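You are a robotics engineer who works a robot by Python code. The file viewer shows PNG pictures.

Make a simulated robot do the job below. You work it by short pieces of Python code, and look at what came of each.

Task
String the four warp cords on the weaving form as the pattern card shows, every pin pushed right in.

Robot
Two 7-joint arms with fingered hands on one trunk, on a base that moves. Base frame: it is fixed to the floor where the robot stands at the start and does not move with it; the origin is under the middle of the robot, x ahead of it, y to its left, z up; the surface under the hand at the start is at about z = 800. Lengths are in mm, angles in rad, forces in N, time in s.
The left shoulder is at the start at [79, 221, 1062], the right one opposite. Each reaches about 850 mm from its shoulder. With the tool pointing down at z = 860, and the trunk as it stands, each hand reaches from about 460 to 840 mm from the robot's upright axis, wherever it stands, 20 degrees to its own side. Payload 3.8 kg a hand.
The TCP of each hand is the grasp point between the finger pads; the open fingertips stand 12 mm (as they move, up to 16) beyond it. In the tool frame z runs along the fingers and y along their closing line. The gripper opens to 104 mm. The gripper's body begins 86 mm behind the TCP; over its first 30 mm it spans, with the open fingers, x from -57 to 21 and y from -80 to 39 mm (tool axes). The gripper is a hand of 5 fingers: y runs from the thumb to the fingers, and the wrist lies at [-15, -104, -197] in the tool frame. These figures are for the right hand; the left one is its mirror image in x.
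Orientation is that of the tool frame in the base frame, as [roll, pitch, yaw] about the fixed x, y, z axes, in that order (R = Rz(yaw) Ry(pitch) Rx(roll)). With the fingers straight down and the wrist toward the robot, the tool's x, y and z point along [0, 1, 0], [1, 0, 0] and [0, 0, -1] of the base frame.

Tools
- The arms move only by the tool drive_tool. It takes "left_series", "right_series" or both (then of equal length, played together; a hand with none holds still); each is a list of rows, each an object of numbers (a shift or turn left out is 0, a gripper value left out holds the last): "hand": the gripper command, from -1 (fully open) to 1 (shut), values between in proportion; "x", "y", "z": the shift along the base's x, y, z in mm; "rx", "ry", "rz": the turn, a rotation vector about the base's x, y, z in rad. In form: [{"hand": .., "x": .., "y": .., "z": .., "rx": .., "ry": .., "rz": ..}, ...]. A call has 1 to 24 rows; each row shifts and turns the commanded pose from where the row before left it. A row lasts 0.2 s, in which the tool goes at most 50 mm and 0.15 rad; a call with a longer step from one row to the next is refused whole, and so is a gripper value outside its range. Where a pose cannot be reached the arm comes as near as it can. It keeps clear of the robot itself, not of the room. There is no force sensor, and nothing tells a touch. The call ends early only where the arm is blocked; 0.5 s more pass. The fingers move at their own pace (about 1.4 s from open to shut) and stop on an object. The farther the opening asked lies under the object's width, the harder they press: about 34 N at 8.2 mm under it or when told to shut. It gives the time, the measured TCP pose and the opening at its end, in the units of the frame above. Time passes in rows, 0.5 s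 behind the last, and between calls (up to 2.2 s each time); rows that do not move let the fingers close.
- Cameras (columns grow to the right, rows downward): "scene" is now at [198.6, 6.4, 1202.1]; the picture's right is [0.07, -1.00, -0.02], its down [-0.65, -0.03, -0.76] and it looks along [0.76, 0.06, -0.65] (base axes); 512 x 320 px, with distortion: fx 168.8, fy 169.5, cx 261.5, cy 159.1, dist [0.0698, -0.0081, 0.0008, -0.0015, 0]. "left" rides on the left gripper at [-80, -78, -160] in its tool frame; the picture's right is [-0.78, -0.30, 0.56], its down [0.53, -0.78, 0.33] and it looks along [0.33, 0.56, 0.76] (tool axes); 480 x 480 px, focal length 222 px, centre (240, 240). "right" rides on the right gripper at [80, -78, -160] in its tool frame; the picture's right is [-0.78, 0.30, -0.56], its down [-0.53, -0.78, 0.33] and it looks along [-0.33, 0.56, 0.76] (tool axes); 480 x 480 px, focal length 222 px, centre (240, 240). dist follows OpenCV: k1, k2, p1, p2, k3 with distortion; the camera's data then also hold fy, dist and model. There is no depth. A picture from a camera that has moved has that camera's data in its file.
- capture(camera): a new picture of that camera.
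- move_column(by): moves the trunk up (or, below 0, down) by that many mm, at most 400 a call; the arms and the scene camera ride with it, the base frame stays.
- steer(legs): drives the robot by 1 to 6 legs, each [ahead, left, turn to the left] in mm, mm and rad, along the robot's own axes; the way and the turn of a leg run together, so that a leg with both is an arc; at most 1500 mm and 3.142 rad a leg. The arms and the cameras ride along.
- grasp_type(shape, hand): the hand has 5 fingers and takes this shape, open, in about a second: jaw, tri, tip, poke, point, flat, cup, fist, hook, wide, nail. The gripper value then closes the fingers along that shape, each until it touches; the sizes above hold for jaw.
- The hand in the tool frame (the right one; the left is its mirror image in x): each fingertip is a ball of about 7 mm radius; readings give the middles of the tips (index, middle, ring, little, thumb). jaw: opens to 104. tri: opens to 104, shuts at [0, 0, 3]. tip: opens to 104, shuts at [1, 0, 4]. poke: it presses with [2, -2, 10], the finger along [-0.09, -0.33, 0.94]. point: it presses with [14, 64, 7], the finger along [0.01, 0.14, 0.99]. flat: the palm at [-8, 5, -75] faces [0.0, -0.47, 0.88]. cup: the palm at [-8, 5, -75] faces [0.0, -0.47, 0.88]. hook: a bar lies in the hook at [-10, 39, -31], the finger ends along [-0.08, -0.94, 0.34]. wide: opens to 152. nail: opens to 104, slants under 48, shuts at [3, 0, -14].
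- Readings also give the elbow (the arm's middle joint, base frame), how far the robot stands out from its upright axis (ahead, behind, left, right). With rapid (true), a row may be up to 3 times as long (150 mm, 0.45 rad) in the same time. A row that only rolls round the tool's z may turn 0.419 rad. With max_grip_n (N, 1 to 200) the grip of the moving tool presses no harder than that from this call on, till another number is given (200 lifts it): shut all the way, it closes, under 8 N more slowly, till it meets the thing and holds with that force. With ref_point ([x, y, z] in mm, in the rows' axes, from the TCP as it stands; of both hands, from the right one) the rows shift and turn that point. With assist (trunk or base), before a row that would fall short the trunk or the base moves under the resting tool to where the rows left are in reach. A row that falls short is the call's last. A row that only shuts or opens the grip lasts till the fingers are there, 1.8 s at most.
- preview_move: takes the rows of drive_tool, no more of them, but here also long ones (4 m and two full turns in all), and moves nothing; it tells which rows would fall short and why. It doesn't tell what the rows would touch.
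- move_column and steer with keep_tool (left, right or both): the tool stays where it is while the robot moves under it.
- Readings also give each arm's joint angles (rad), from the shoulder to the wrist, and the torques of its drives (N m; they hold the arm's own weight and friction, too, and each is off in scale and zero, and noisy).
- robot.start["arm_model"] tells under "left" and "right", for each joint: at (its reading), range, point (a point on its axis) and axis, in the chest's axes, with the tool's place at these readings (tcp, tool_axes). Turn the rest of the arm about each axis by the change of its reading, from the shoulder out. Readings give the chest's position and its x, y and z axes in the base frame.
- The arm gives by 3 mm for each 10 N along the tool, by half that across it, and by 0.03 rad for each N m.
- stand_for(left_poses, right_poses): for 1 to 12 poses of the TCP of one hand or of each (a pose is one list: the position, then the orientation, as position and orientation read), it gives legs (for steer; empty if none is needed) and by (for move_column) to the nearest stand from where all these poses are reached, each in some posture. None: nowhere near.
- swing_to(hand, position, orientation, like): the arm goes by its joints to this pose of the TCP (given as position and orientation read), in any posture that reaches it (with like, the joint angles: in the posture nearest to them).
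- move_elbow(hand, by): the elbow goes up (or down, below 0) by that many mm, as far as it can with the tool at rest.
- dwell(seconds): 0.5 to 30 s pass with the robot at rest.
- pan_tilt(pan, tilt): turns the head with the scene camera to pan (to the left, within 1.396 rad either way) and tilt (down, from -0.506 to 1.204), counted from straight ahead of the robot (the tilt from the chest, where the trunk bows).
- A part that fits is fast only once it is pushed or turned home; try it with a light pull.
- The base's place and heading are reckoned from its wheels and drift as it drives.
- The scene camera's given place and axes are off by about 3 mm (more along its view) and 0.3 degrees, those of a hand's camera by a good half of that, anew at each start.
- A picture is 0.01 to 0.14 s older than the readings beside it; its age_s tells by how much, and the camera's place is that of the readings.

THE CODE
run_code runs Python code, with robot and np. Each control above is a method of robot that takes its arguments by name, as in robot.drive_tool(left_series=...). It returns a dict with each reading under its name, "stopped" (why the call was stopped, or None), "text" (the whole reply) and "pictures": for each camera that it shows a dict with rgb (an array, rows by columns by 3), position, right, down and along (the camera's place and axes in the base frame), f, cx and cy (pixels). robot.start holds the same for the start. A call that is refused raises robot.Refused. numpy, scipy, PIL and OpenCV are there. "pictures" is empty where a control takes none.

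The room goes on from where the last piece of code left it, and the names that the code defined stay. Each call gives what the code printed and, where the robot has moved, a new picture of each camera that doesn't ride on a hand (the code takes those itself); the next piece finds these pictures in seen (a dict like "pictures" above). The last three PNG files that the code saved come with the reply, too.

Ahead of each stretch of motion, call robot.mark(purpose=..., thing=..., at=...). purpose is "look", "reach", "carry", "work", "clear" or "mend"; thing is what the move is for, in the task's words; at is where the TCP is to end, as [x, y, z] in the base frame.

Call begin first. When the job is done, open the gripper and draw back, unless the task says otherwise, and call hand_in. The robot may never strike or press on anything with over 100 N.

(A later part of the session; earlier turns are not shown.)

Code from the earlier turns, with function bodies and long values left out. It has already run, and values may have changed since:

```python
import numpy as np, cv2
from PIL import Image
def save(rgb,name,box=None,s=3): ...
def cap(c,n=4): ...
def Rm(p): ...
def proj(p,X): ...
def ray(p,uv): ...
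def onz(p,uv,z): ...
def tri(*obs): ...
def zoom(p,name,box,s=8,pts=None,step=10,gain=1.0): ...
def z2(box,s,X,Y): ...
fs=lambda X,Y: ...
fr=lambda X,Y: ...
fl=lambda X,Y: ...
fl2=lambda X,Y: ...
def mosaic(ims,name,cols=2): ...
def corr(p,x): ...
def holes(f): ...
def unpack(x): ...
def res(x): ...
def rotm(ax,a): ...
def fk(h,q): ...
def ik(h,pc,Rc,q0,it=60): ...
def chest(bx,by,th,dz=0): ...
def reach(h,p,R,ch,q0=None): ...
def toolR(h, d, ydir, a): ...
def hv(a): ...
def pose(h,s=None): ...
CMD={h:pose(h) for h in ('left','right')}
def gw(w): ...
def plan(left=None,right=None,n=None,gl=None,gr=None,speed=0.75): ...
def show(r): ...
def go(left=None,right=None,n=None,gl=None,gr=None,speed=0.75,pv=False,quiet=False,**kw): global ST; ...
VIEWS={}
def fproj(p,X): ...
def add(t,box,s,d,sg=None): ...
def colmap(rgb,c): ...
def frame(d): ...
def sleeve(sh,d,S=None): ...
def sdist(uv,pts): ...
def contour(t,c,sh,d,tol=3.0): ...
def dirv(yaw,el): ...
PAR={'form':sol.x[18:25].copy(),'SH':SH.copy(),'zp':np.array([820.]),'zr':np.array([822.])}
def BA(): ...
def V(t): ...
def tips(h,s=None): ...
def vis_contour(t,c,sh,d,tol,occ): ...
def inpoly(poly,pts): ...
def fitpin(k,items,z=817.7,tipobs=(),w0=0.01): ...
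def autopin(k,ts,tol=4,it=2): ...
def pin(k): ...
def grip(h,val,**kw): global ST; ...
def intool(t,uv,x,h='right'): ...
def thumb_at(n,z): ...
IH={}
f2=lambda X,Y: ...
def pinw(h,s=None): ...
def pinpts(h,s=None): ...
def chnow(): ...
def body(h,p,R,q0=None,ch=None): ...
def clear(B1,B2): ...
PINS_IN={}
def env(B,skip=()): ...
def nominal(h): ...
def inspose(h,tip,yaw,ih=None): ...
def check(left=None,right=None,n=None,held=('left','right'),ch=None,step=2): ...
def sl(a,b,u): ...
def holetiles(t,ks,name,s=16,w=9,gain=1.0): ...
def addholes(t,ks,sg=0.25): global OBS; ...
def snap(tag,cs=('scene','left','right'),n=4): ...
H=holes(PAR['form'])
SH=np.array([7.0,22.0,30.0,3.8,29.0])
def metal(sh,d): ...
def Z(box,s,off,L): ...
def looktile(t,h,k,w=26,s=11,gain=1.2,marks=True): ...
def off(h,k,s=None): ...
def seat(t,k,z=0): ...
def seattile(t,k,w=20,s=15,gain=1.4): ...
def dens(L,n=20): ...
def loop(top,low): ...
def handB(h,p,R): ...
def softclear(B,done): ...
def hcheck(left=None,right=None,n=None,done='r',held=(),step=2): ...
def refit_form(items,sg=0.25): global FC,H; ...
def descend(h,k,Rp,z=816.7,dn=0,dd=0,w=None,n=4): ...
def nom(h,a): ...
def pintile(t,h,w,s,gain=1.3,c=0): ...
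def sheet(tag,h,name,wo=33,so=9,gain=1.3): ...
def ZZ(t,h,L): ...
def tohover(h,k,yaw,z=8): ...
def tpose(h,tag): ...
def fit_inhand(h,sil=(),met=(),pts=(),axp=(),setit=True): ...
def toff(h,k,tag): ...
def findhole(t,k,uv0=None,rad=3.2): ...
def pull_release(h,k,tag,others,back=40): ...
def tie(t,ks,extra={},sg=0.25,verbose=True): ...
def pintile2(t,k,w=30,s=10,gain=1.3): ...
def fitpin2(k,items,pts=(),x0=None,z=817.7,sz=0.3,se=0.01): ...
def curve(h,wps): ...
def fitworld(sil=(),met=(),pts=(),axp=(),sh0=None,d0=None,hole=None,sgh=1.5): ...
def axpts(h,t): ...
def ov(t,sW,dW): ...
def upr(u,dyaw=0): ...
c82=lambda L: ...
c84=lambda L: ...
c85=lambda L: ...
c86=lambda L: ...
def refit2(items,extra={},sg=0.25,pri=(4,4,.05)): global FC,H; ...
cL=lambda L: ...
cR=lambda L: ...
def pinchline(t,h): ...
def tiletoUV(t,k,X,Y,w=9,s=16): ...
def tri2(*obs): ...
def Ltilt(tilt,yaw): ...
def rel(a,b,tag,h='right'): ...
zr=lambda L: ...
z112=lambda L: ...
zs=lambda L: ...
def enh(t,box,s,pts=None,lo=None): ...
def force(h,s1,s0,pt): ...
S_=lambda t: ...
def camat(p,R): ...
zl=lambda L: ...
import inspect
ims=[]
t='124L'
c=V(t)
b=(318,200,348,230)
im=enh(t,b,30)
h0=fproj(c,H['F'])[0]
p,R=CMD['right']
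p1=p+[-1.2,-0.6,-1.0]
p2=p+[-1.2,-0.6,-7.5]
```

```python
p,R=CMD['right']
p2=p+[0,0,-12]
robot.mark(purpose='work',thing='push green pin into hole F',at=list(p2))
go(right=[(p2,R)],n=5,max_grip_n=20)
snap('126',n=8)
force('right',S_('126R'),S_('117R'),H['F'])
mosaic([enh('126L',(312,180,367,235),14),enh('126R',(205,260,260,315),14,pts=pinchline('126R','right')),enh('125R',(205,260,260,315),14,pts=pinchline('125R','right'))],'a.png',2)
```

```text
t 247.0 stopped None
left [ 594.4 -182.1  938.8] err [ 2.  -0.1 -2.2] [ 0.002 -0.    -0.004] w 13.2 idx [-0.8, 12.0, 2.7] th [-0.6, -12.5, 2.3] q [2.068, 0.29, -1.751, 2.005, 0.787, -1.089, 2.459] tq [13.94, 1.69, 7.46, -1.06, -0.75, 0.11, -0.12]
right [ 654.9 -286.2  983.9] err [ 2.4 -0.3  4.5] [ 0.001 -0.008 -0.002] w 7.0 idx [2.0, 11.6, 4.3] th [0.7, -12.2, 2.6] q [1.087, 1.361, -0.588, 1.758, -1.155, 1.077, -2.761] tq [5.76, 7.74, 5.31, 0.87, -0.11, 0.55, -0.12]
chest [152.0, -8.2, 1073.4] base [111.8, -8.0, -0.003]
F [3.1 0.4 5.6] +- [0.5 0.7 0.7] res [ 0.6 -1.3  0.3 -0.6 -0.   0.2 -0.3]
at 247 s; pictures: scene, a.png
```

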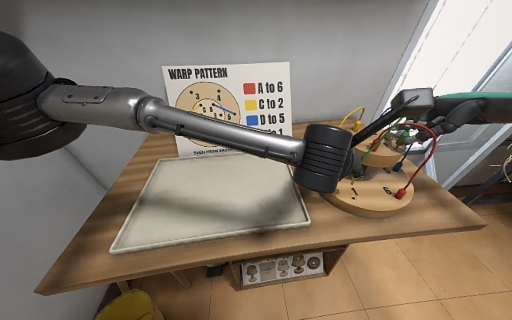

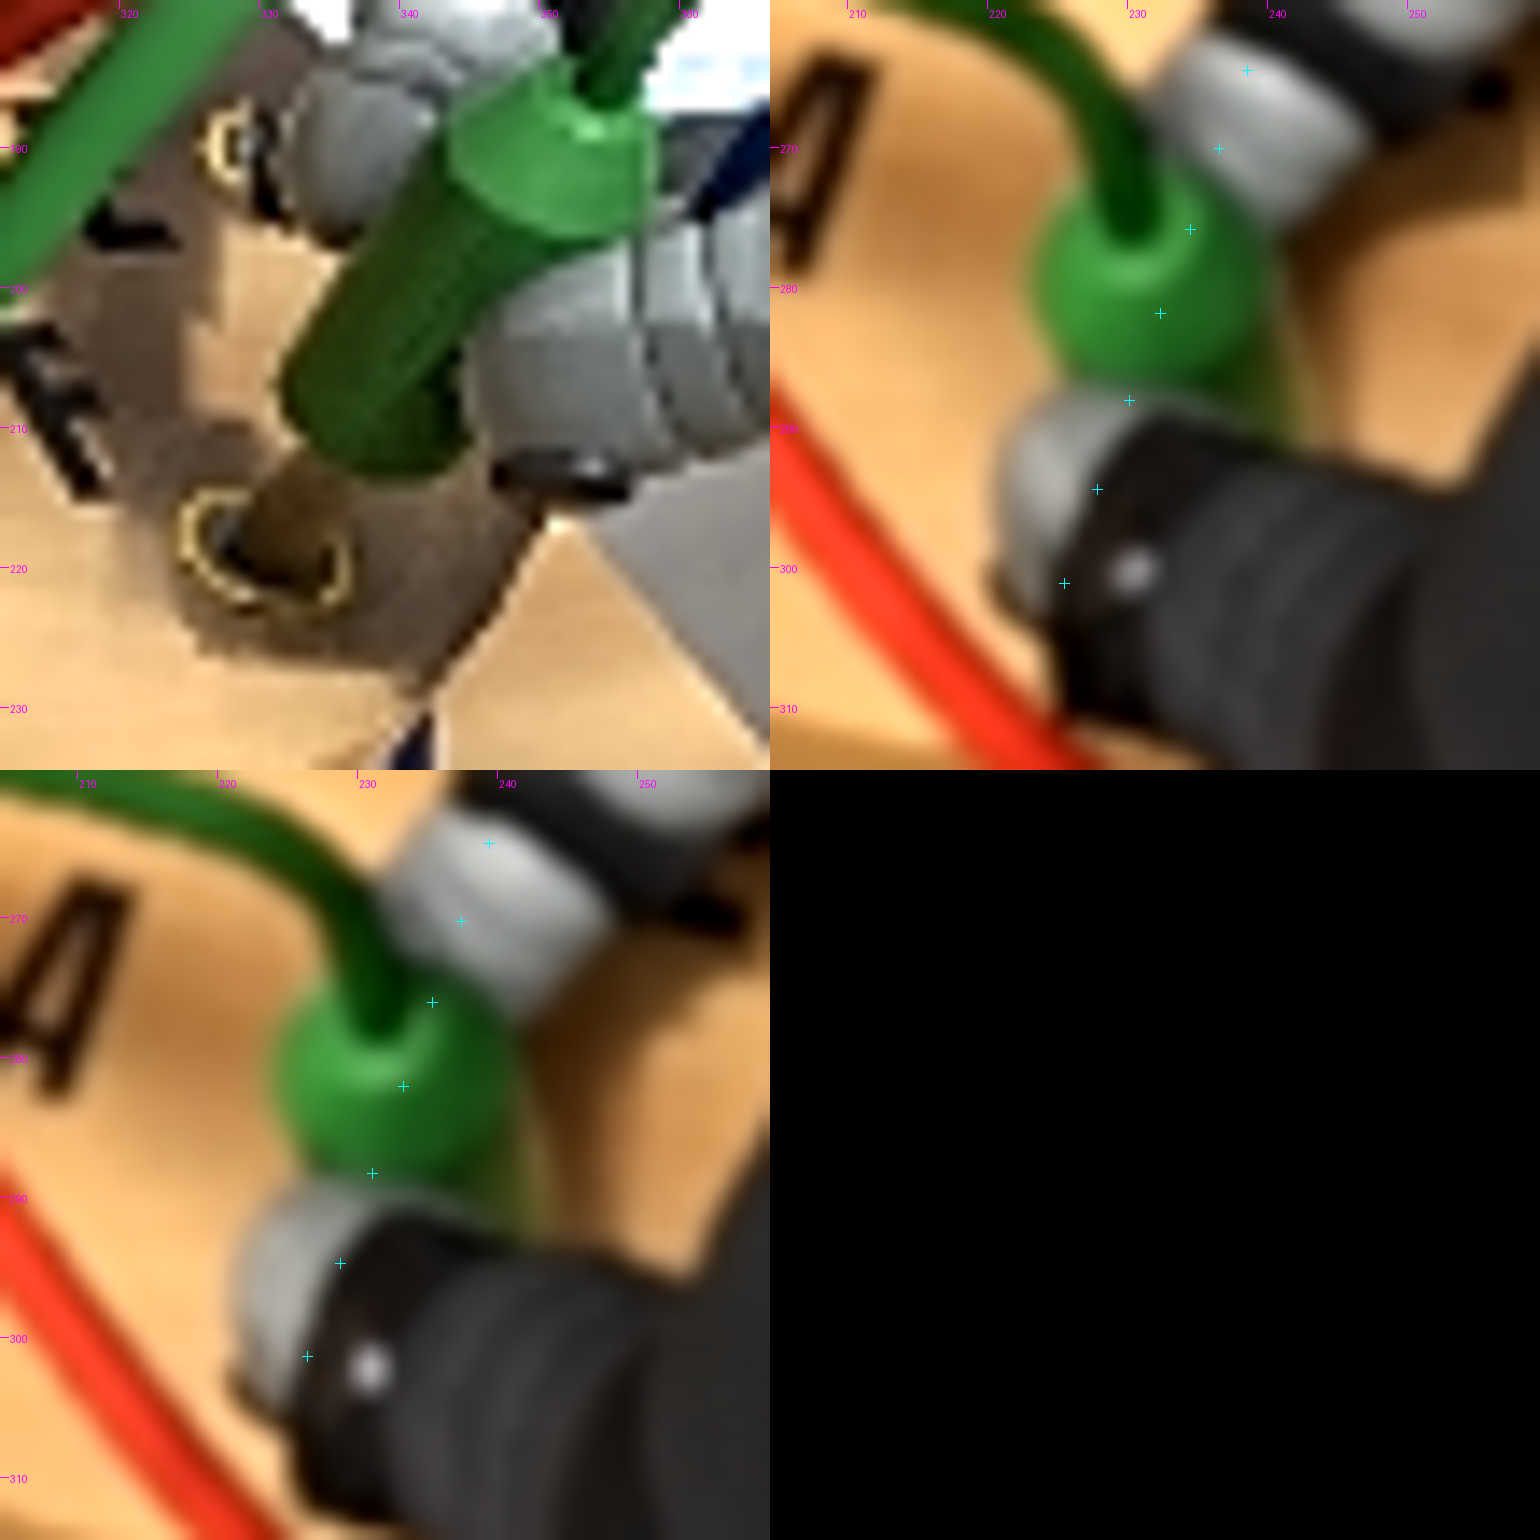

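```python
p,R=CMD['right']
p2=p+[1.0,0,-11]
robot.mark(purpose='work',thing='push green pin into hole F',at=list(p2))
go(right=[(p2,R)],n=5,max_grip_n=23)
snap('127',n=8)
force('right',S_('127R'),S_('117R'),H['F'])
mosaic([enh('127L',(312,180,367,235),14),enh('127R',(205,260,260,315),14,pts=pinchline('127R','right'))],'a.png',2)
```

```text
t 248.5 stopped None
left [ 594.  -182.1  939. ] err [ 1.6 -0.1 -2. ] [ 0.002 -0.    -0.004] w 13.7 idx [-0.8, 12.0, 2.7] th [0.7, -12.1, 1.9] q [2.068, 0.29, -1.751, 2.005, 0.787, -1.089, 2.459] tq [13.87, 1.55, 7.52, -0.99, -0.75, 0.11, -0.13]
right [ 656.4 -286.2  974.5] err [ 2.9 -0.3  6.1] [ 0.    -0.011 -0.002] w 7.8 idx [0.5, 10.6, 4.1] th [1.5, -12.1, 3.9] q [1.065, 1.361, -0.592, 1.756, -1.152, 1.051, -2.78] tq [4.69, 7.47, 4.02, 0.94, -0.45, 0.84, -0.17]
chest [151.7, -8.1, 1073.4] base [111.7, -8.0, -0.003]
F [3.1 0.1 8.3] +- [0.5 0.7 0.7] res [ 0.3 -1.3  0.5 -0.7  0.4  0.1 -1.4]
at 248 s; pictures: scene, a.png
```

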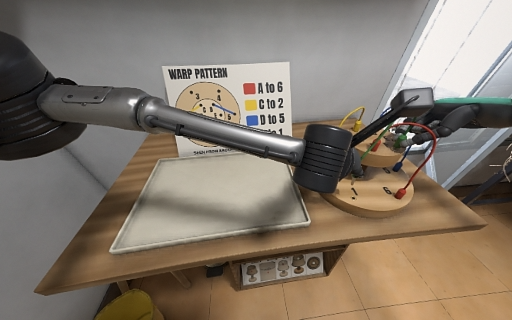

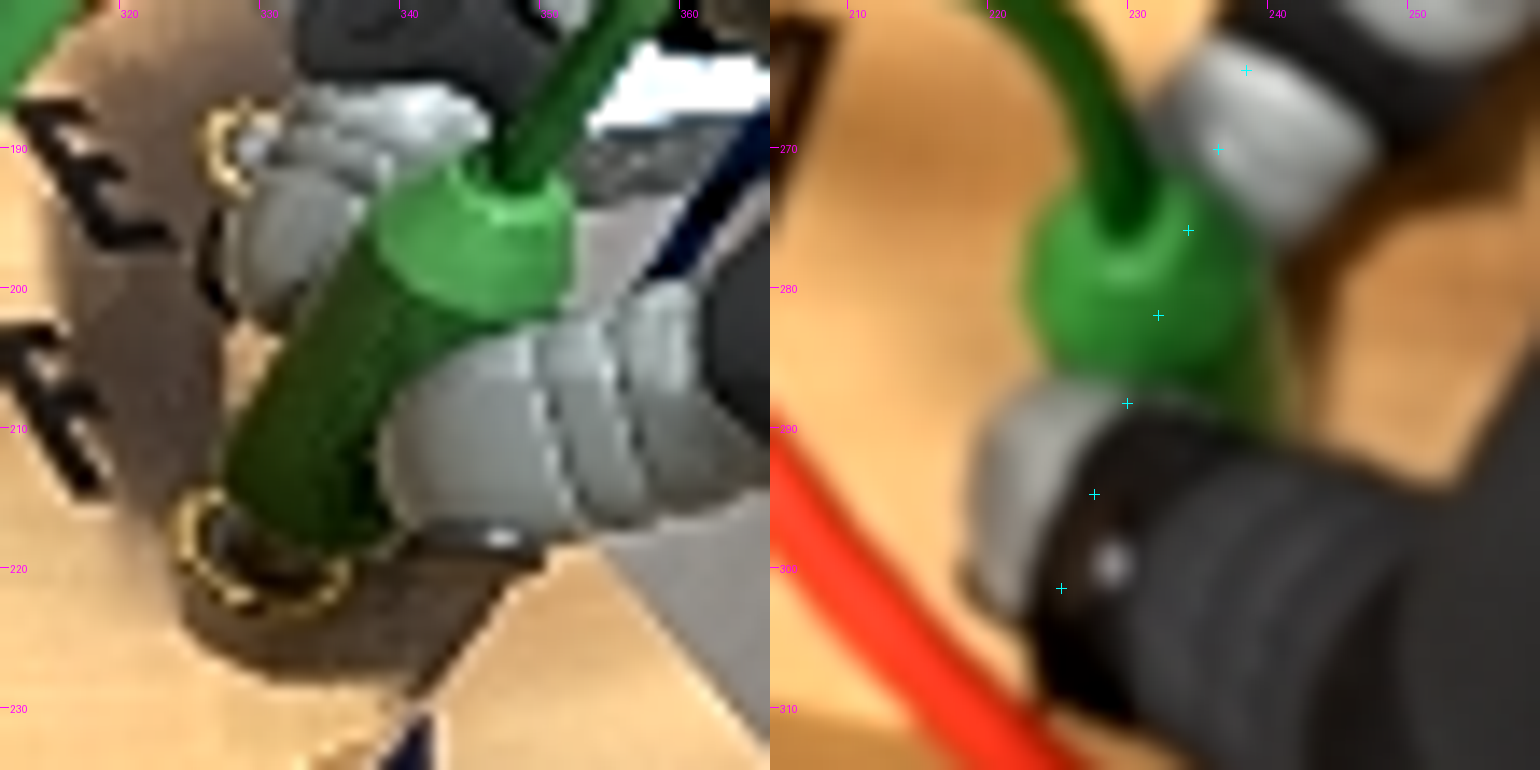

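```python
p,R=CMD['right']
p2=p+[0.5,0,-11]
robot.mark(purpose='work',thing='push green pin home in hole F',at=list(p2))
go(right=[(p2,R)],n=5)
snap('128',n=8)
force('right',S_('128R'),S_('117R'),H['F'])
mosaic([enh('128L',(312,180,367,235),14),enh('128R',(205,260,260,315),14,pts=pinchline('128R','right'))],'a.png',2)
```

```text
t 249.8 stopped None
left [ 593.2 -180.2  939.6] err [ 0.8  1.8 -1.4] [-0.001  0.001 -0.001] w 13.7 idx [-0.8, 12.0, 2.7] th [0.7, -12.1, 1.9] q [2.068, 0.29, -1.751, 2.005, 0.787, -1.089, 2.459] tq [13.03, 1.39, 7.41, -0.97, -0.79, 0.18, -0.13]
right [ 655.9 -284.9  965.5] err [1.9 1.  8.1] [ 0.004 -0.015 -0.002] w 8.1 idx [0.5, 10.6, 4.1] th [1.5, -12.1, 3.9] q [1.04, 1.368, -0.595, 1.759, -1.143, 1.025, -2.8] tq [2.69, 6.96, 1.38, 0.09, -1.32, 1.55, -0.43]
chest [151.5, -7.4, 1074.9] base [111.8, -8.0, -0.003]
F [ 3.2  1.1 13.9] +- [0.5 0.7 0.7] res [-0.7 -0.1  0.8  0.2  0.2 -0.1 -0.9]
at 250 s; pictures: scene, a.png
```

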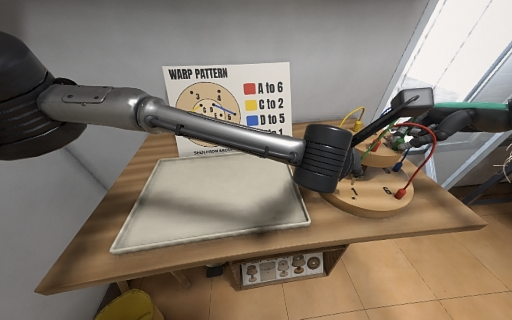

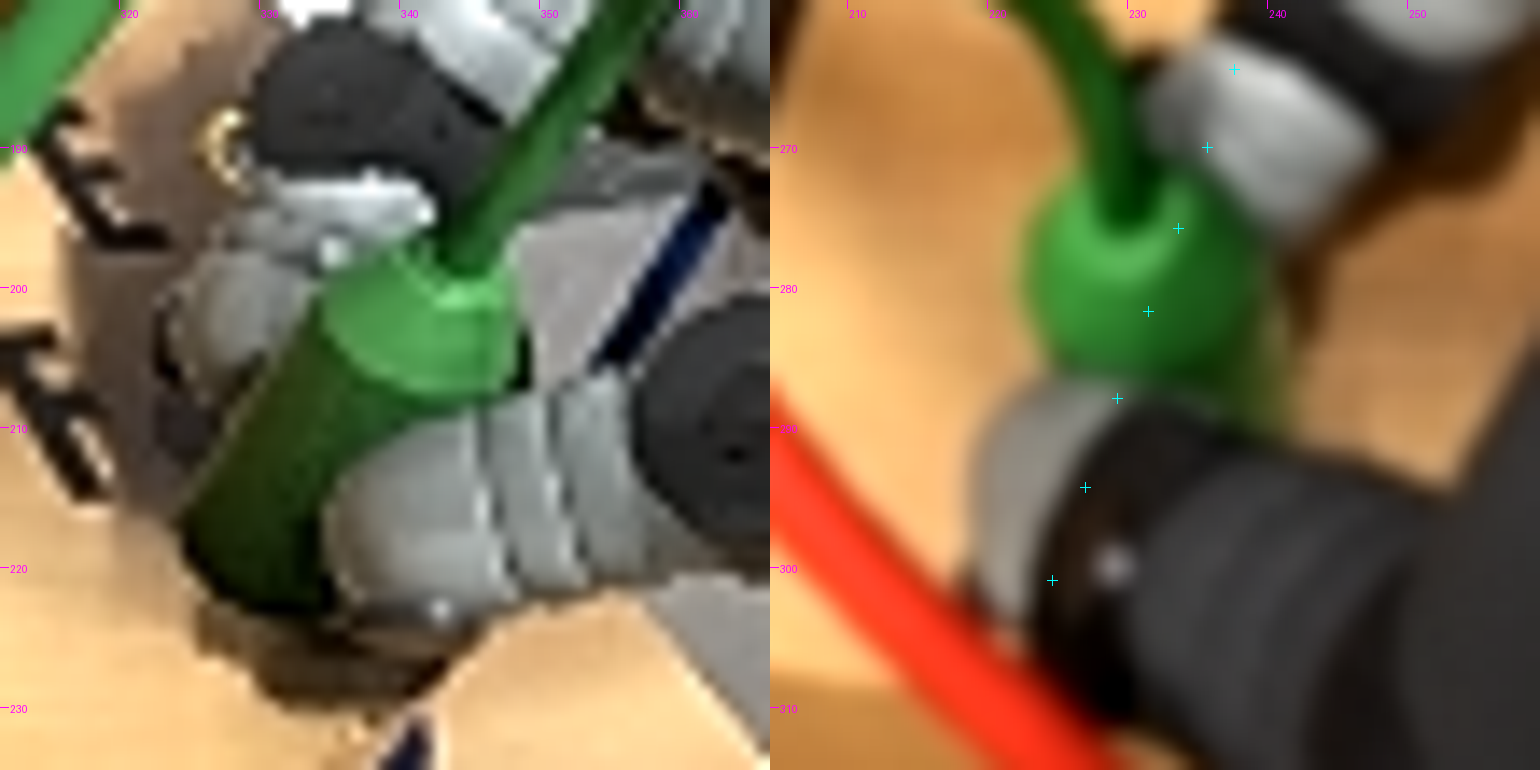

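```python
p,R=CMD['right']
p2=p+[0,0,-2.5]
robot.mark(purpose='work',thing='press green pin home in hole F',at=list(p2))
go(right=[(p2,R)],n=2)
snap('129',n=6)
force('right',S_('129R'),S_('117R'),H['F'])
pa=CMD['right'][0].copy();pa[2]=pose('right')[0][2]+3.4
robot.mark(purpose='work',thing='green pin in hole F: light pull',at=list(pa))
go(right=[(pa,R)],n=3);snap('130',n=6)
force('right',S_('130R'),S_('117R'),H['F'])
mosaic([enh('128L',(312,185,357,230),13),enh('129L',(312,185,357,230),13),enh('130L',(312,185,357,230),13)],'a.png',3)
Image.fromarray(VIEWS['130R']['rgb'].astype(np.uint8)).resize((960,960)).save('b.png')
Image.fromarray(VIEWS['130L']['rgb'].astype(np.uint8)).resize((960,960)).save('c.png')
```

```text
t 250.4 stopped None
left [ 592.9 -180.2  939.7] err [ 0.5  1.8 -1.3] [-0.001  0.001 -0.001] w 13.7 idx [-0.8, 12.0, 2.7] th [0.7, -12.1, 1.9] q [2.068, 0.29, -1.751, 2.005, 0.787, -1.089, 2.459] tq [13.37, 1.51, 7.23, -1.1, -0.83, 0.14, -0.1]
right [ 655.8 -285.   965.1] err [ 1.8  0.9 10.2] [ 0.005 -0.019 -0.003] w 8.1 idx [0.5, 10.6, 4.1] th [1.5, -12.0, 1.5] q [1.037, 1.37, -0.595, 1.759, -1.141, 1.021, -2.803] tq [0.37, 7.44, 0.02, 0.79, -1.48, 2.26, -0.52]
chest [151.2, -7.3, 1074.9] base [111.7, -8.0, -0.003]
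F [ 5.1  0.7 16.8] +- [0.5 0.7 0.7] res [ 0.5 -1.2  0.5 -0.4  0.1  0.1 -1.1]
t 251.4 stopped None
left [ 592.8 -181.3  939.1] err [ 0.4  0.7 -1.9] [ 0.002 -0.    -0.001] w 13.7 idx [-0.8, 12.0, 2.7] th [0.7, -12.1, 1.9] q [2.072, 0.29, -1.749, 2.005, 0.789, -1.089, 2.459] tq [13.66, 2.04, 7.25, -1.02, -0.81, 0.18, -0.1]
right [ 656.3 -286.5  967. ] err [ 2.3 -0.6 -1.5] [-0.001 -0.004 -0.001] w 7.6 idx [0.5, 10.6, 4.1] th [0.3, -11.3, 2.0] q [1.056, 1.361, -0.593, 1.759, -1.159, 1.049, -2.78] tq [8.87, 8.2, 8.53, 0.26, 0.37, -0.44, 0.02]
chest [153.2, -9.0, 1072.9] base [111.7, -8.0, -0.003]
F [ 2.3  1.8 -0.9] +- [0.5 0.7 0.7] res [ 0.6 -0.9 -0.  -0.5  0.   0.2 -0.2]
at 251 s; pictures: scene, a.png, b.png, c.png
```

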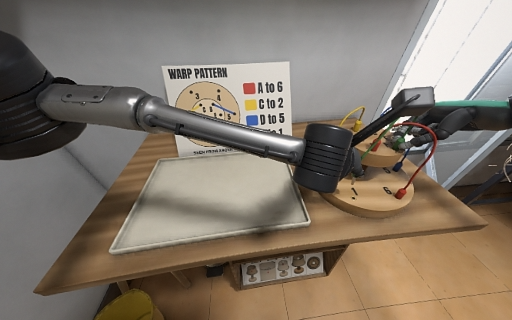

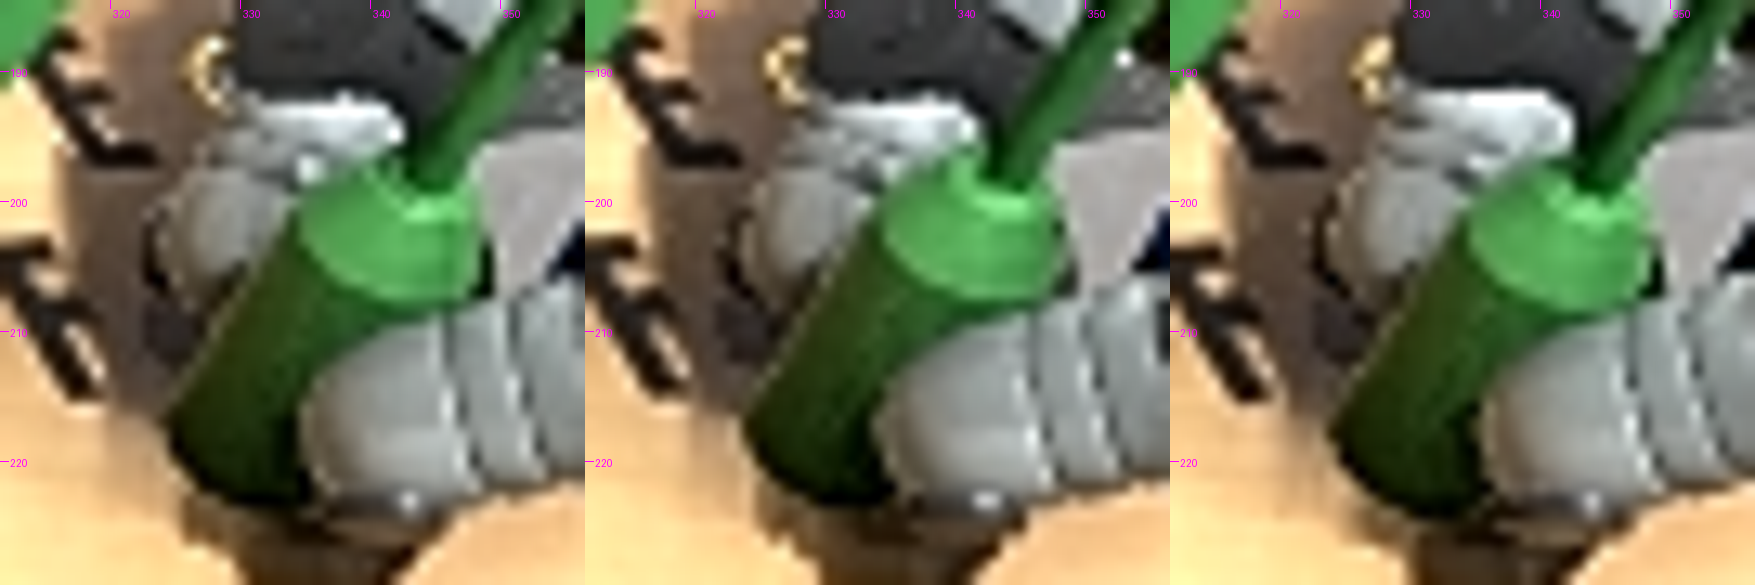

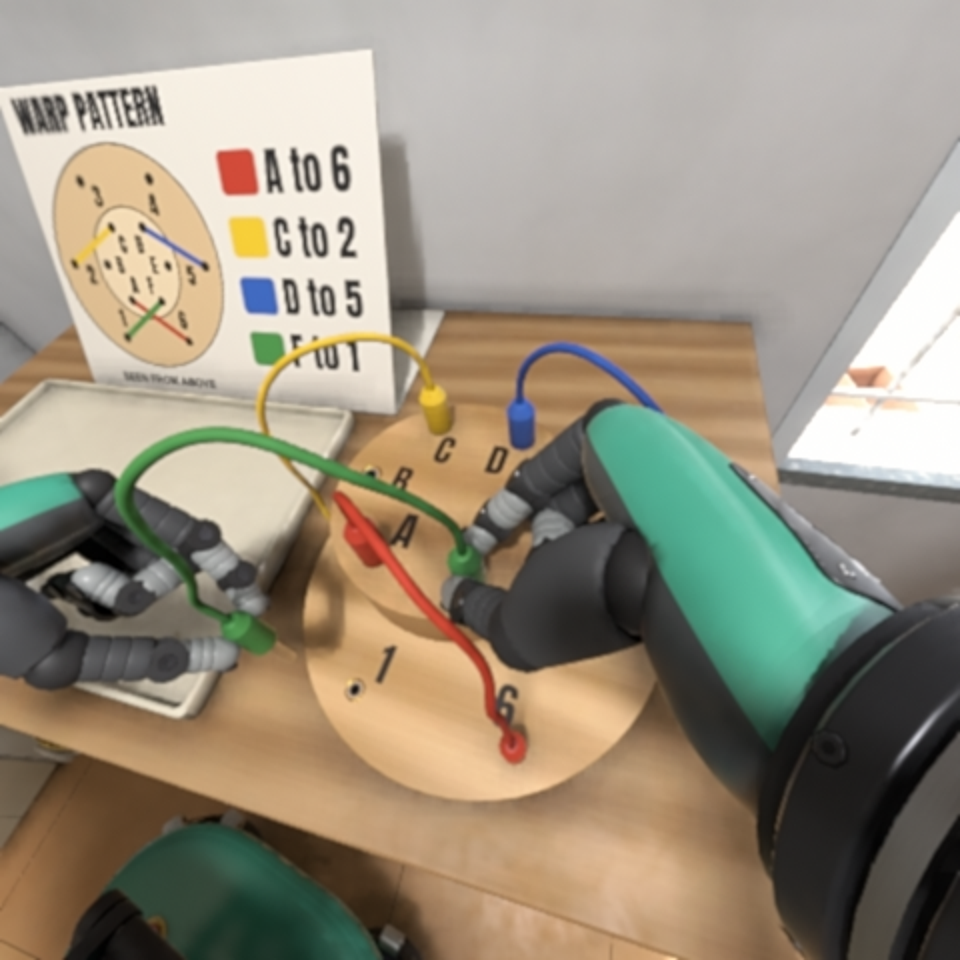

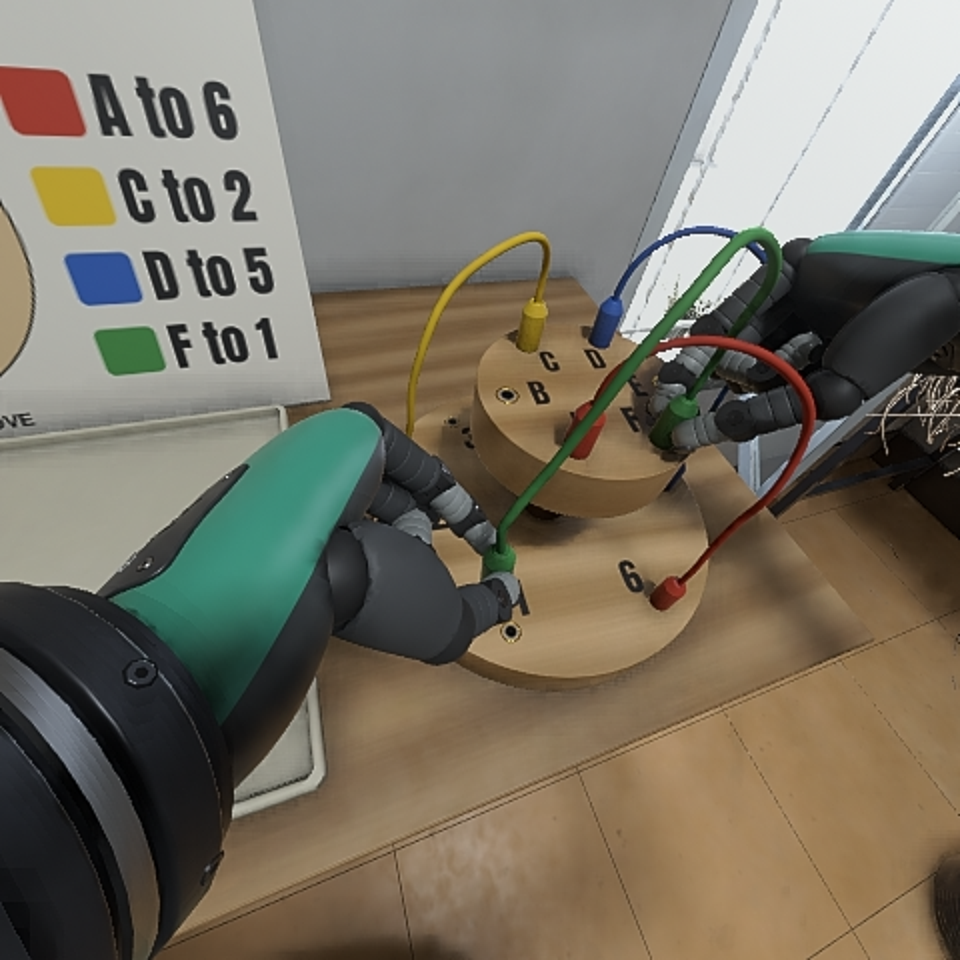

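```python
PINS_IN['F']=1
sh,d=pinw('left',S_('130L'))
a=enh('130R',(98,285,158,345),14,pts=fproj(V('130R'),np.vstack([sleeve(sh,d)[::4],[sh+d*SH[4]]])))
b=enh('130L',(222,250,282,310),14,pts=fproj(V('130L'),np.vstack([sleeve(sh,d)[::4],[sh+d*SH[4]]])))
mosaic([a,b],'a.png',2)
mosaic([enh('130R',(98,285,158,345),14),enh('130L',(222,250,282,310),14)],'b.png',2)
```

```text
at 251 s; pictures: a.png, b.png
```

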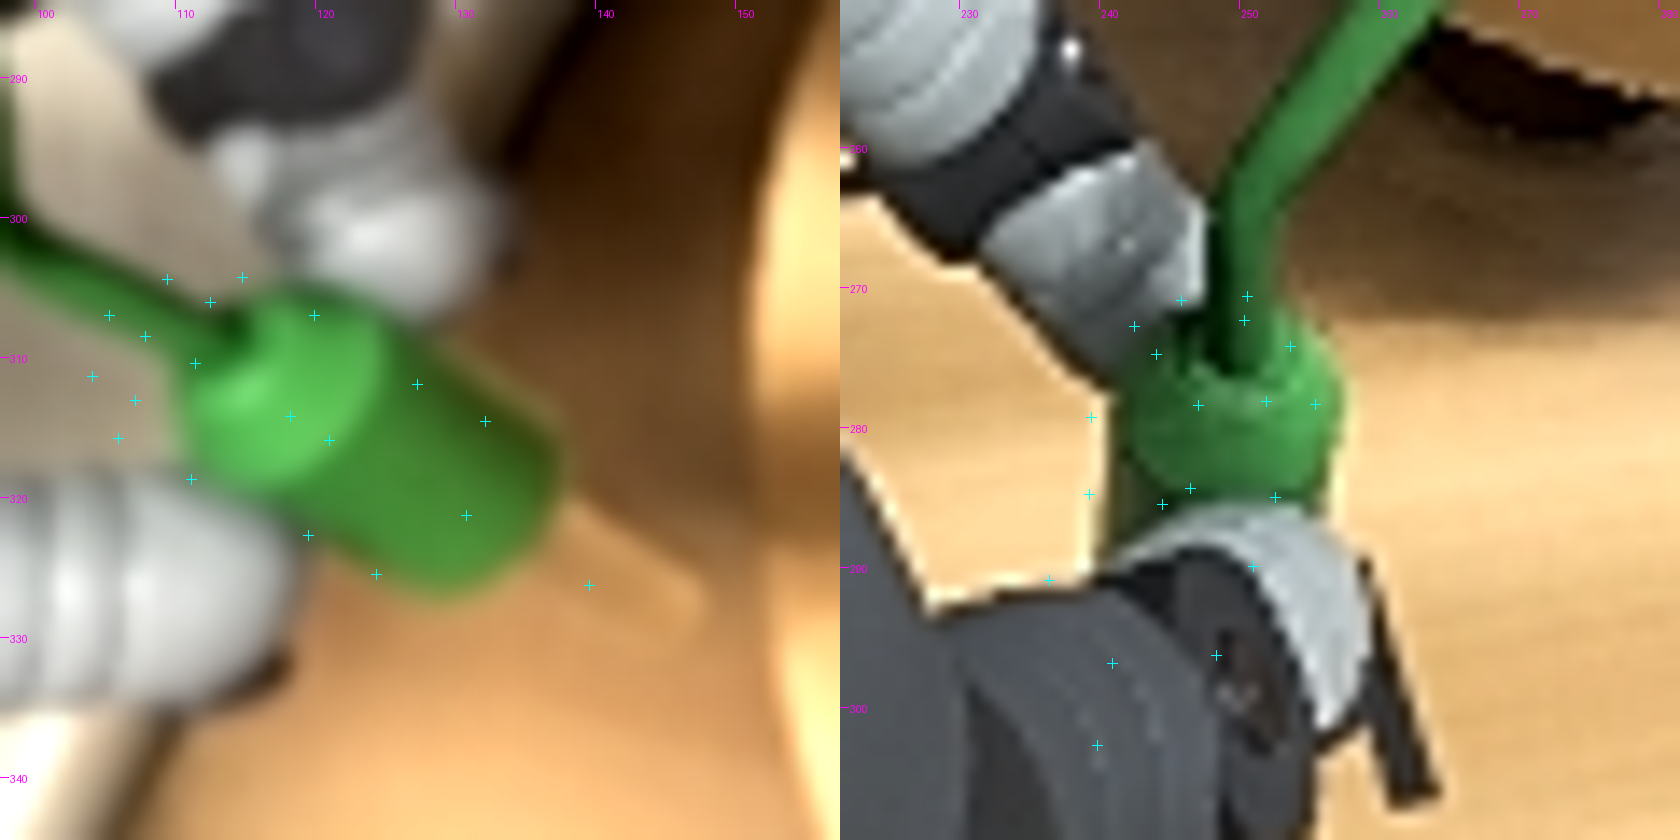

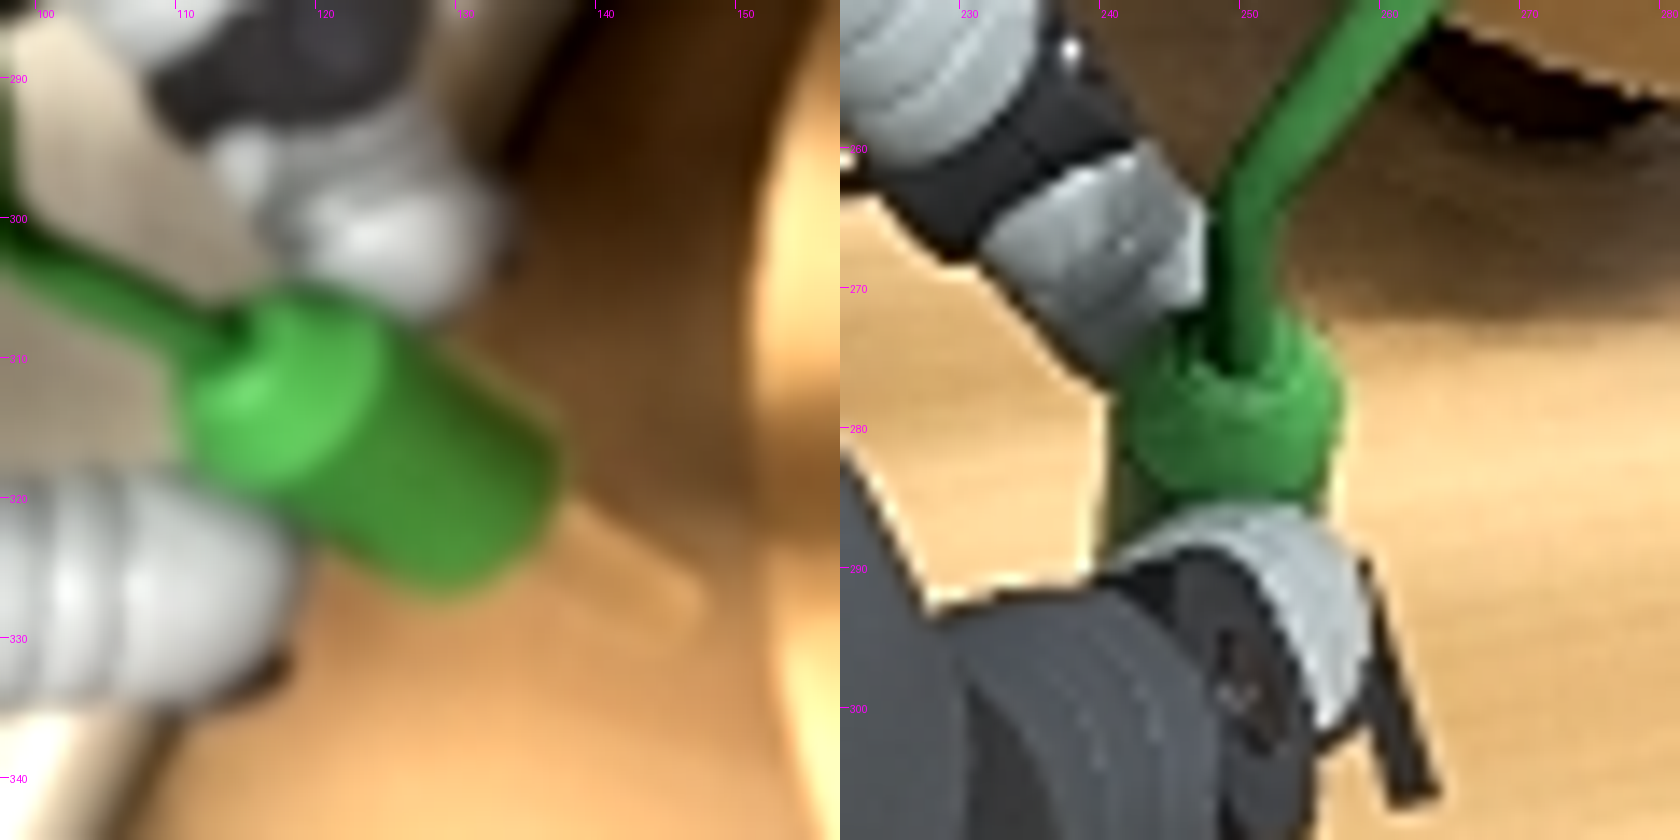

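```python
holetiles('130R',['1','B'],'a.png')
holetiles('130L',['1','B','3'],'b.png')
ims=[]
for k in ['C','D','6','A']:
    ims.append(seattile('130R',k,w=20,s=10,gain=1.0))
mosaic(ims,'c.png',4)
```

```text
at 251 s; pictures: a.png, b.png, c.png
```

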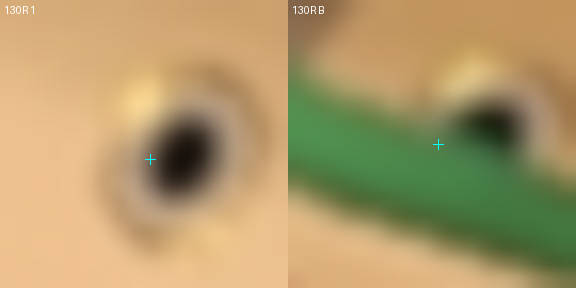

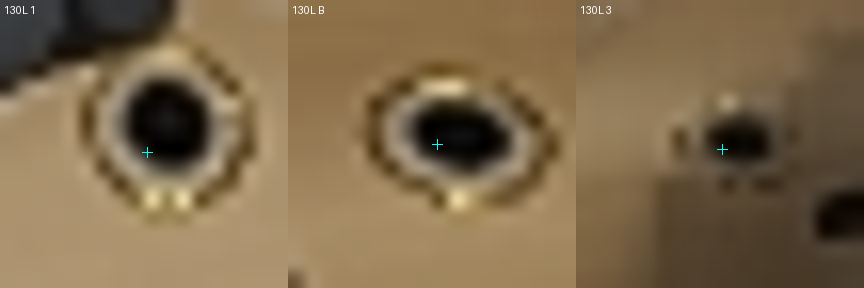

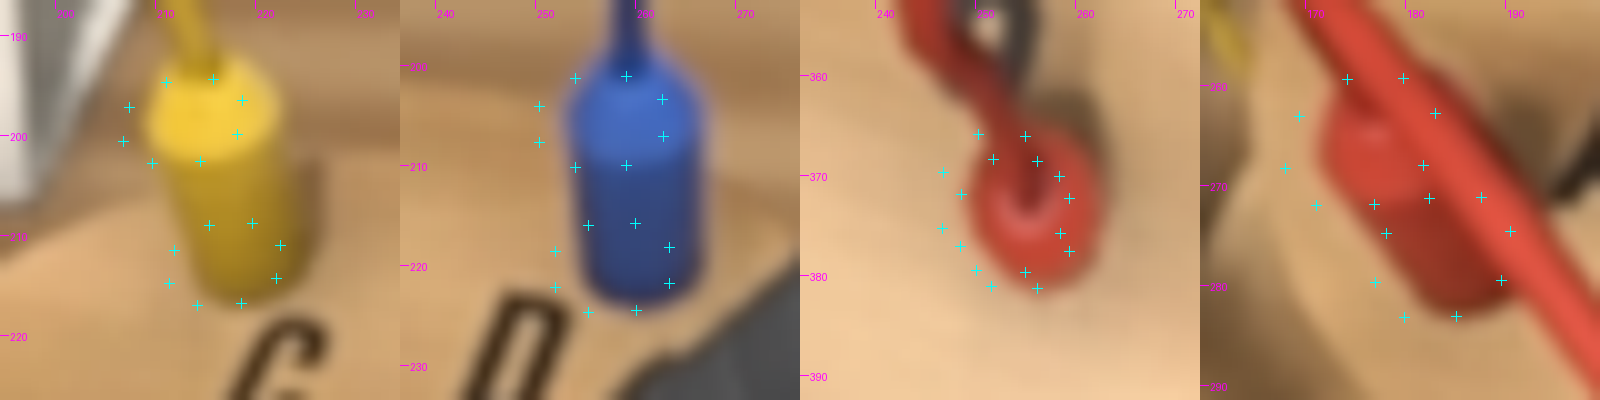

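```python
t='130R'
PAR.pop('v'+t,None)
ex={'B':tiletoUV(t,'B',198,137),'C':fproj(V(t),H['C'])[0]+[2.9,-0.2],'D':fproj(V(t),H['D'])[0]+[3.0,-0.4],'6':fproj(V(t),H['6'])[0]+[2.6,0.3]}
tie(t,['1'],ex)
tie('130L',['1','B','3'])
mosaic([enh('130R',(105,298,153,338),18),enh('130L',(232,262,280,302),18)],'a.png',2)
```

```text
130R [-2.873  0.81   0.493  0.002 -0.002 -0.002] {'1': [0.1, 0.0], 'B': [-0.1, 0.0], 'C': [-0.1, -0.1], 'D': [0.0, 0.1], '6': [-0.0, -0.1]}
130L [-1.502  0.98  -2.013 -0.    -0.001  0.   ] {'1': [-0.0, 0.3], 'B': [-0.0, -0.1], '3': [-0.0, -0.1]}
at 251 s; pictures: a.png
```

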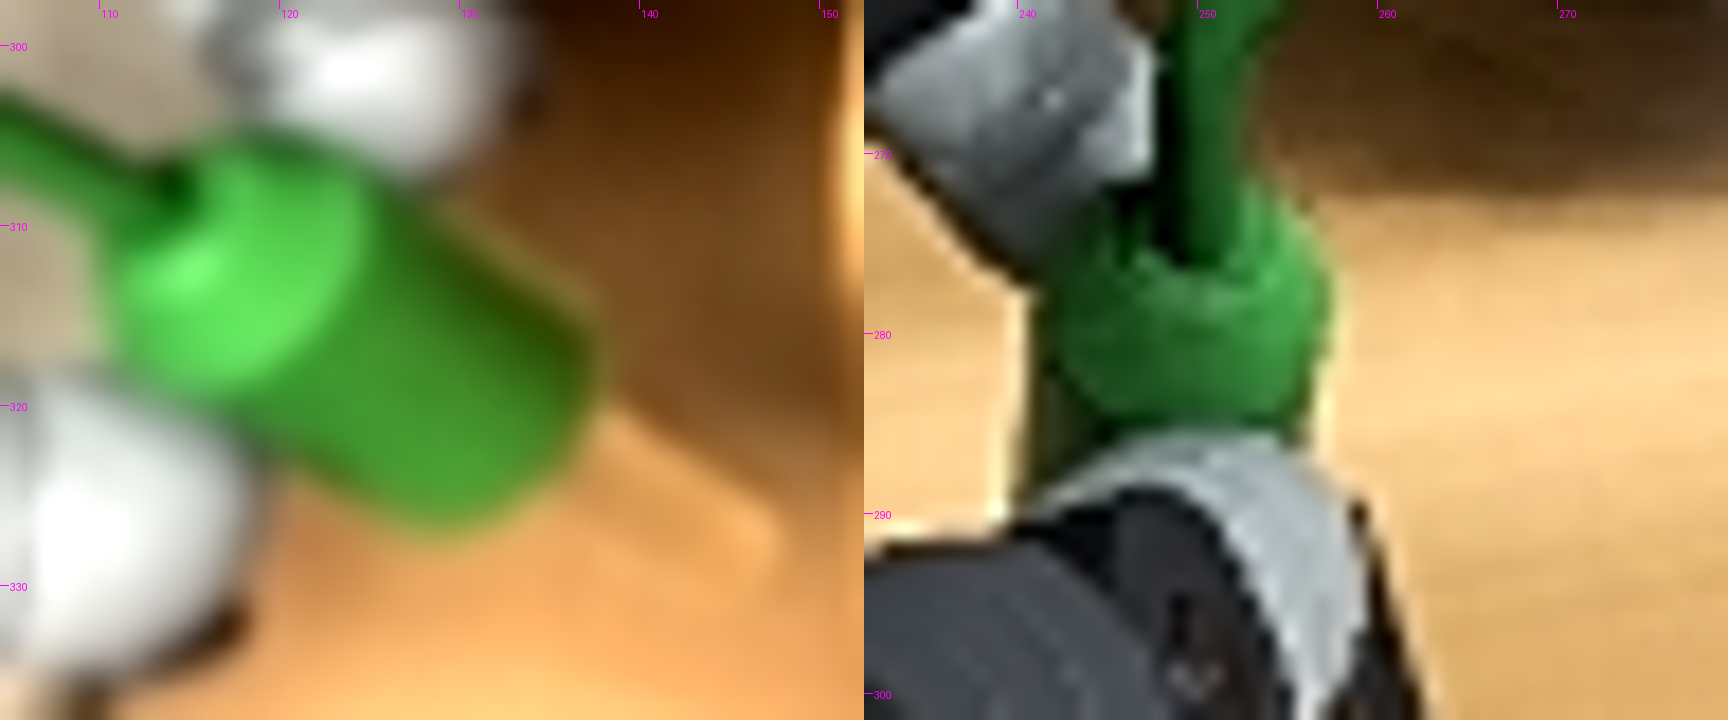

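```python
bR=(105,298);bL=(232,262)
sR=Z(bR,18,(0,0),[(250,130),(420,195),(500,245),(590,310),(603,365),(575,450),(520,515),(440,545),(380,522),(300,468),(140,375),(105,300)])
mR=Z(bR,18,(0,0),[(620,412),(700,462),(765,510),(780,550),(750,595),(590,535),(670,585)])
sL=Z(bL,18,(864,0),[(1030,300),(1026,400),(1020,490),(1335,290),(1320,370),(1310,440),(1300,225),(1270,190)])
print(SH)
fit_inhand('left',sil=[('130R',sR),('130L',sL)],met=[('130R',mR)],pts=[('130L',-31,Z(bL,18,(864,0),[(1200,245)])[0],0.7)])
toff('left','1','130')
P_,R_=tpose('left','130');sh,d=IH['left'];s_=P_+R_@sh;d_=R_@d
mosaic([enh('130R',(105,298,153,338),18,pts=fproj(V('130R'),np.vstack([sleeve(s_,d_)[::3],metal(s_,d_)[::3]]))),enh('130L',(232,262,280,302),18,pts=fproj(V('130L'),np.vstack([sleeve(s_,d_)[::3],[s_+d_*SH[4]]])))],'a.png',2)
```

```text
[ 6.928 23.249 30.811  4.027 29.748]
left sh [ 8.5  0.4 19.6] tip [26.9 -0.2 43. ] a,b [51.9 -1.3] grip at 18.9 off [-3.1  0.9  2.5] 
 res [ 0.6  0.4  0.6  0.3 -0.2 -0.2  0.6  1.3  1.2  0.4  0.2 -0.1  1.4  0.9  0.8  0.8 -0.2  0.3  0.8  0.4  0.8  0.8  0.   0.1  0.2  0.1  0.6 -0.1 -0.9  1.2 -1.3
 -0.2]
left 1 tied tip-hole [-2.  19.6 53.2] shoulder-hole [-1.8 22.1 82.9] tilt [-0.4 -4.8] tied-read [-1.8  2.   0.7]
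at 251 s; pictures: a.png
```

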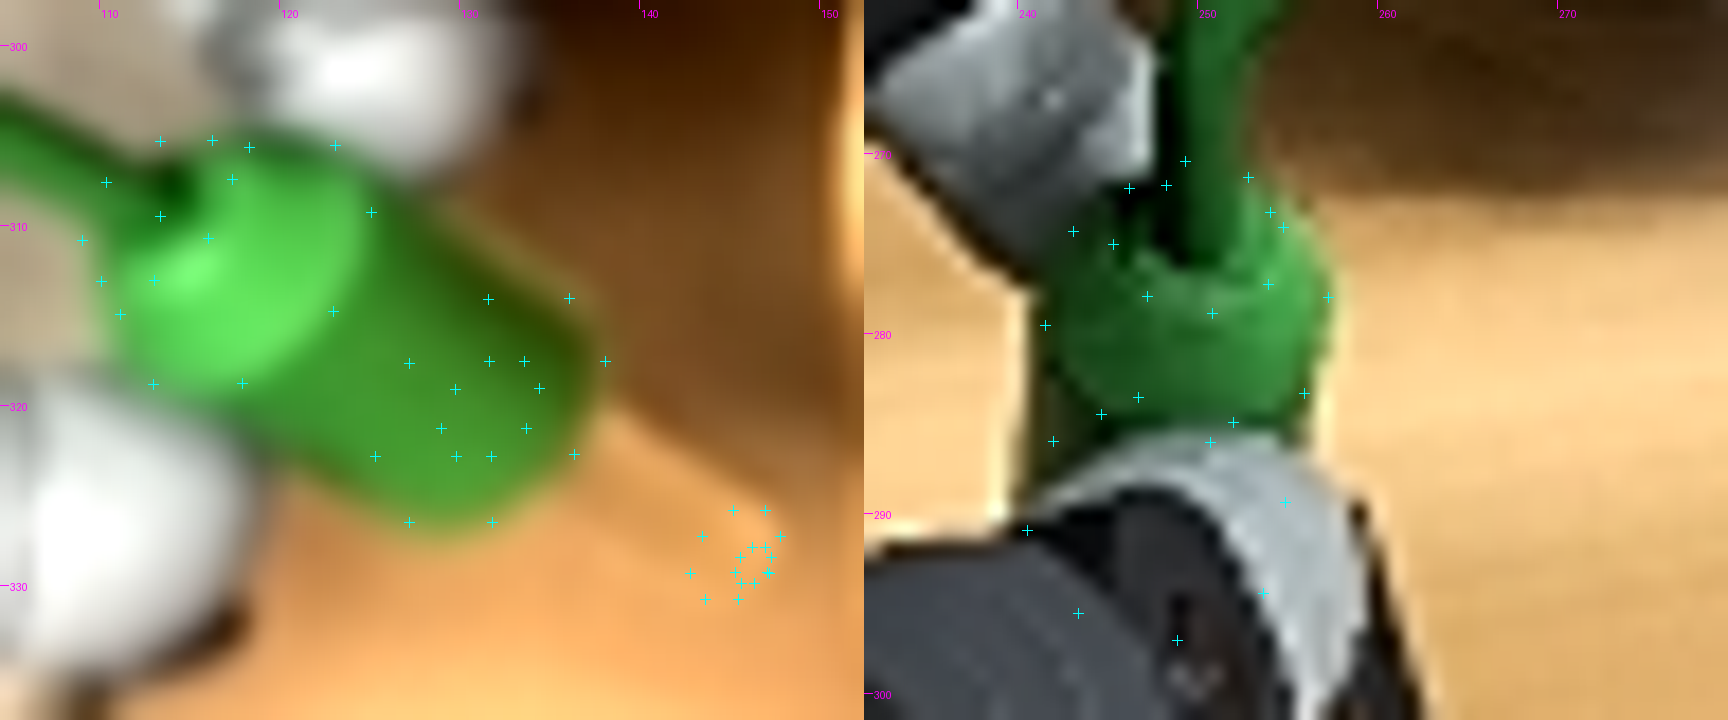

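```python
pr,Rr=CMD['right']
pb=pr-Rr[:,2]*45+[0,0,5]
for yaw in (-5,0,5,10):
    p,R=tohover('left','1',yaw,10)
    print('yaw',yaw,p.round(1))
    hcheck([(p,R),(p+[0,0,-45],R)],[(pb,Rr),(pb,Rr)],8,done='rby',held=('left',),step=3)
```

```text
yaw -5 [ 593.6 -203.5  897.2]
 0 | l [ 593. -185.  940.] m0.51 (37, 'idip', 'top') (49, 'ipip', 'y') | r [ 655. -289.  973.] m0.29 (-2, 'ttip', 'pinF') (3, 'thumb2', 'r') (101, 'itip', 'ttip') 
 3 | l [ 594. -202.  912.] m0.59 (20, 'ipip', 'top') (46, 'ringp', 'y') | r [ 658. -308.  997.] m0.27 (13, 'ttip', 'pinF') (5, 'ringp', 'b') (122, 'idip', 'ttip') 
 6 | l [ 594. -204.  861.] m0.62 (-17, 'pin', 'low') (43, 'ringp', 'y') | r [ 659. -316. 1007.] m0.26 (21, 'ttip', 'pinF') (11, 'ipip', 'b') (156, 'ipip', 'ttip') 
 7 | l [ 594. -204.  852.] m0.61 (-18, 'pin', 'low') (42, 'ringp', 'y') | r [ 659. -316. 1007.] m0.26 (21, 'ttip', 'pinF') (11, 'ipip', 'b') (162, 'ipip', 'ttip') 
yaw 0 [ 593.2 -203.6  897.2]
 0 | l [ 593. -185.  938.] m0.51 (37, 'idip', 'top') (49, 'ipip', 'y') | r [ 655. -289.  973.] m0.29 (-2, 'ttip', 'pinF') (3, 'thumb2', 'r') (102, 'itip', 'ttip') 
 3 | l [ 593. -203.  905.] m0.59 (18, 'pin', 'low') (49, 'ringp', 'y') | r [ 658. -308.  997.] m0.27 (13, 'ttip', 'pinF') (5, 'ringp', 'b') (125, 'ipip', 'ttip') 
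 6 | l [ 593. -204.  859.] m0.59 (-14, 'pin', 'low') (47, 'ringp', 'y') | r [ 659. -316. 1007.] m0.26 (21, 'ttip', 'pinF') (11, 'ipip', 'b') (160, 'ipip', 'ttip') 
 7 | l [ 593. -204.  852.] m0.58 (-18, 'pin', 'low') (47, 'ringp', 'y') | r [ 659. -316. 1007.] m0.26 (21, 'ttip', 'pinF') (11, 'ipip', 'b') (164, 'iprox', 'ttip') 
yaw 5 [ 592.7 -203.7  897.2]
 0 | l [ 592. -186.  937.] m0.51 (37, 'idip', 'top') (50, 'ipip', 'y') | r [ 655. -289.  973.] m0.29 (-2, 'ttip', 'pinF') (3, 'thumb2', 'r') (102, 'itip', 'ttip') 
 3 | l [ 593. -204.  899.] m0.56 (11, 'pin', 'low') (53, 'midp', 'y') | r [ 658. -308.  997.] m0.27 (13, 'ttip', 'pinF') (5, 'ringp', 'b') (129, 'ipip', 'ttip') 
 6 | l [ 593. -204.  858.] m0.55 (-13, 'pin', 'low') (52, 'midp', 'y') | r [ 659. -316. 1007.] m0.26 (21, 'ttip', 'pinF') (11, 'ipip', 'b') (163, 'ipip', 'ttip') 
 7 | l [ 593. -204.  852.] m0.54 (-18, 'pin', 'low') (51, 'ringp', 'y') | r [ 659. -316. 1007.] m0.26 (21, 'ttip', 'pinF') (11, 'ipip', 'b') (166, 'iprox', 'ttip') 
yaw 10 [ 592.2 -203.8  897.2]
 0 | l [ 592. -186.  937.] m0.51 (38, 'idip', 'top') (50, 'ipip', 'y') | r [ 655. -289.  973.] m0.29 (-2, 'ttip', 'pinF') (3, 'thumb2', 'r') (102, 'itip', 'ttip') 
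 3 | l [ 592. -204.  899.] m0.52 (11, 'pin', 'low') (56, 'midp', 'y') | r [ 658. -308.  997.] m0.27 (13, 'ttip', 'pinF') (5, 'ringp', 'b') (131, 'ipip', 'ttip') 
 6 | l [ 592. -204.  858.] m0.50 (-13, 'pin', 'low') (55, 'midp', 'y') | r [ 659. -316. 1007.] m0.26 (21, 'ttip', 'pinF') (11, 'ipip', 'b') (165, 'ipip', 'ttip') 
 7 | l [ 592. -204.  852.] m0.49 (-18, 'pin', 'low') (55, 'midp', 'y') | r [ 659. -316. 1007.] m0.26 (21, 'ttip', 'pinF') (11, 'ipip', 'b') (168, 'cam', 'ttip')
at 251 s; pictures: none, as the robot has not moved
```

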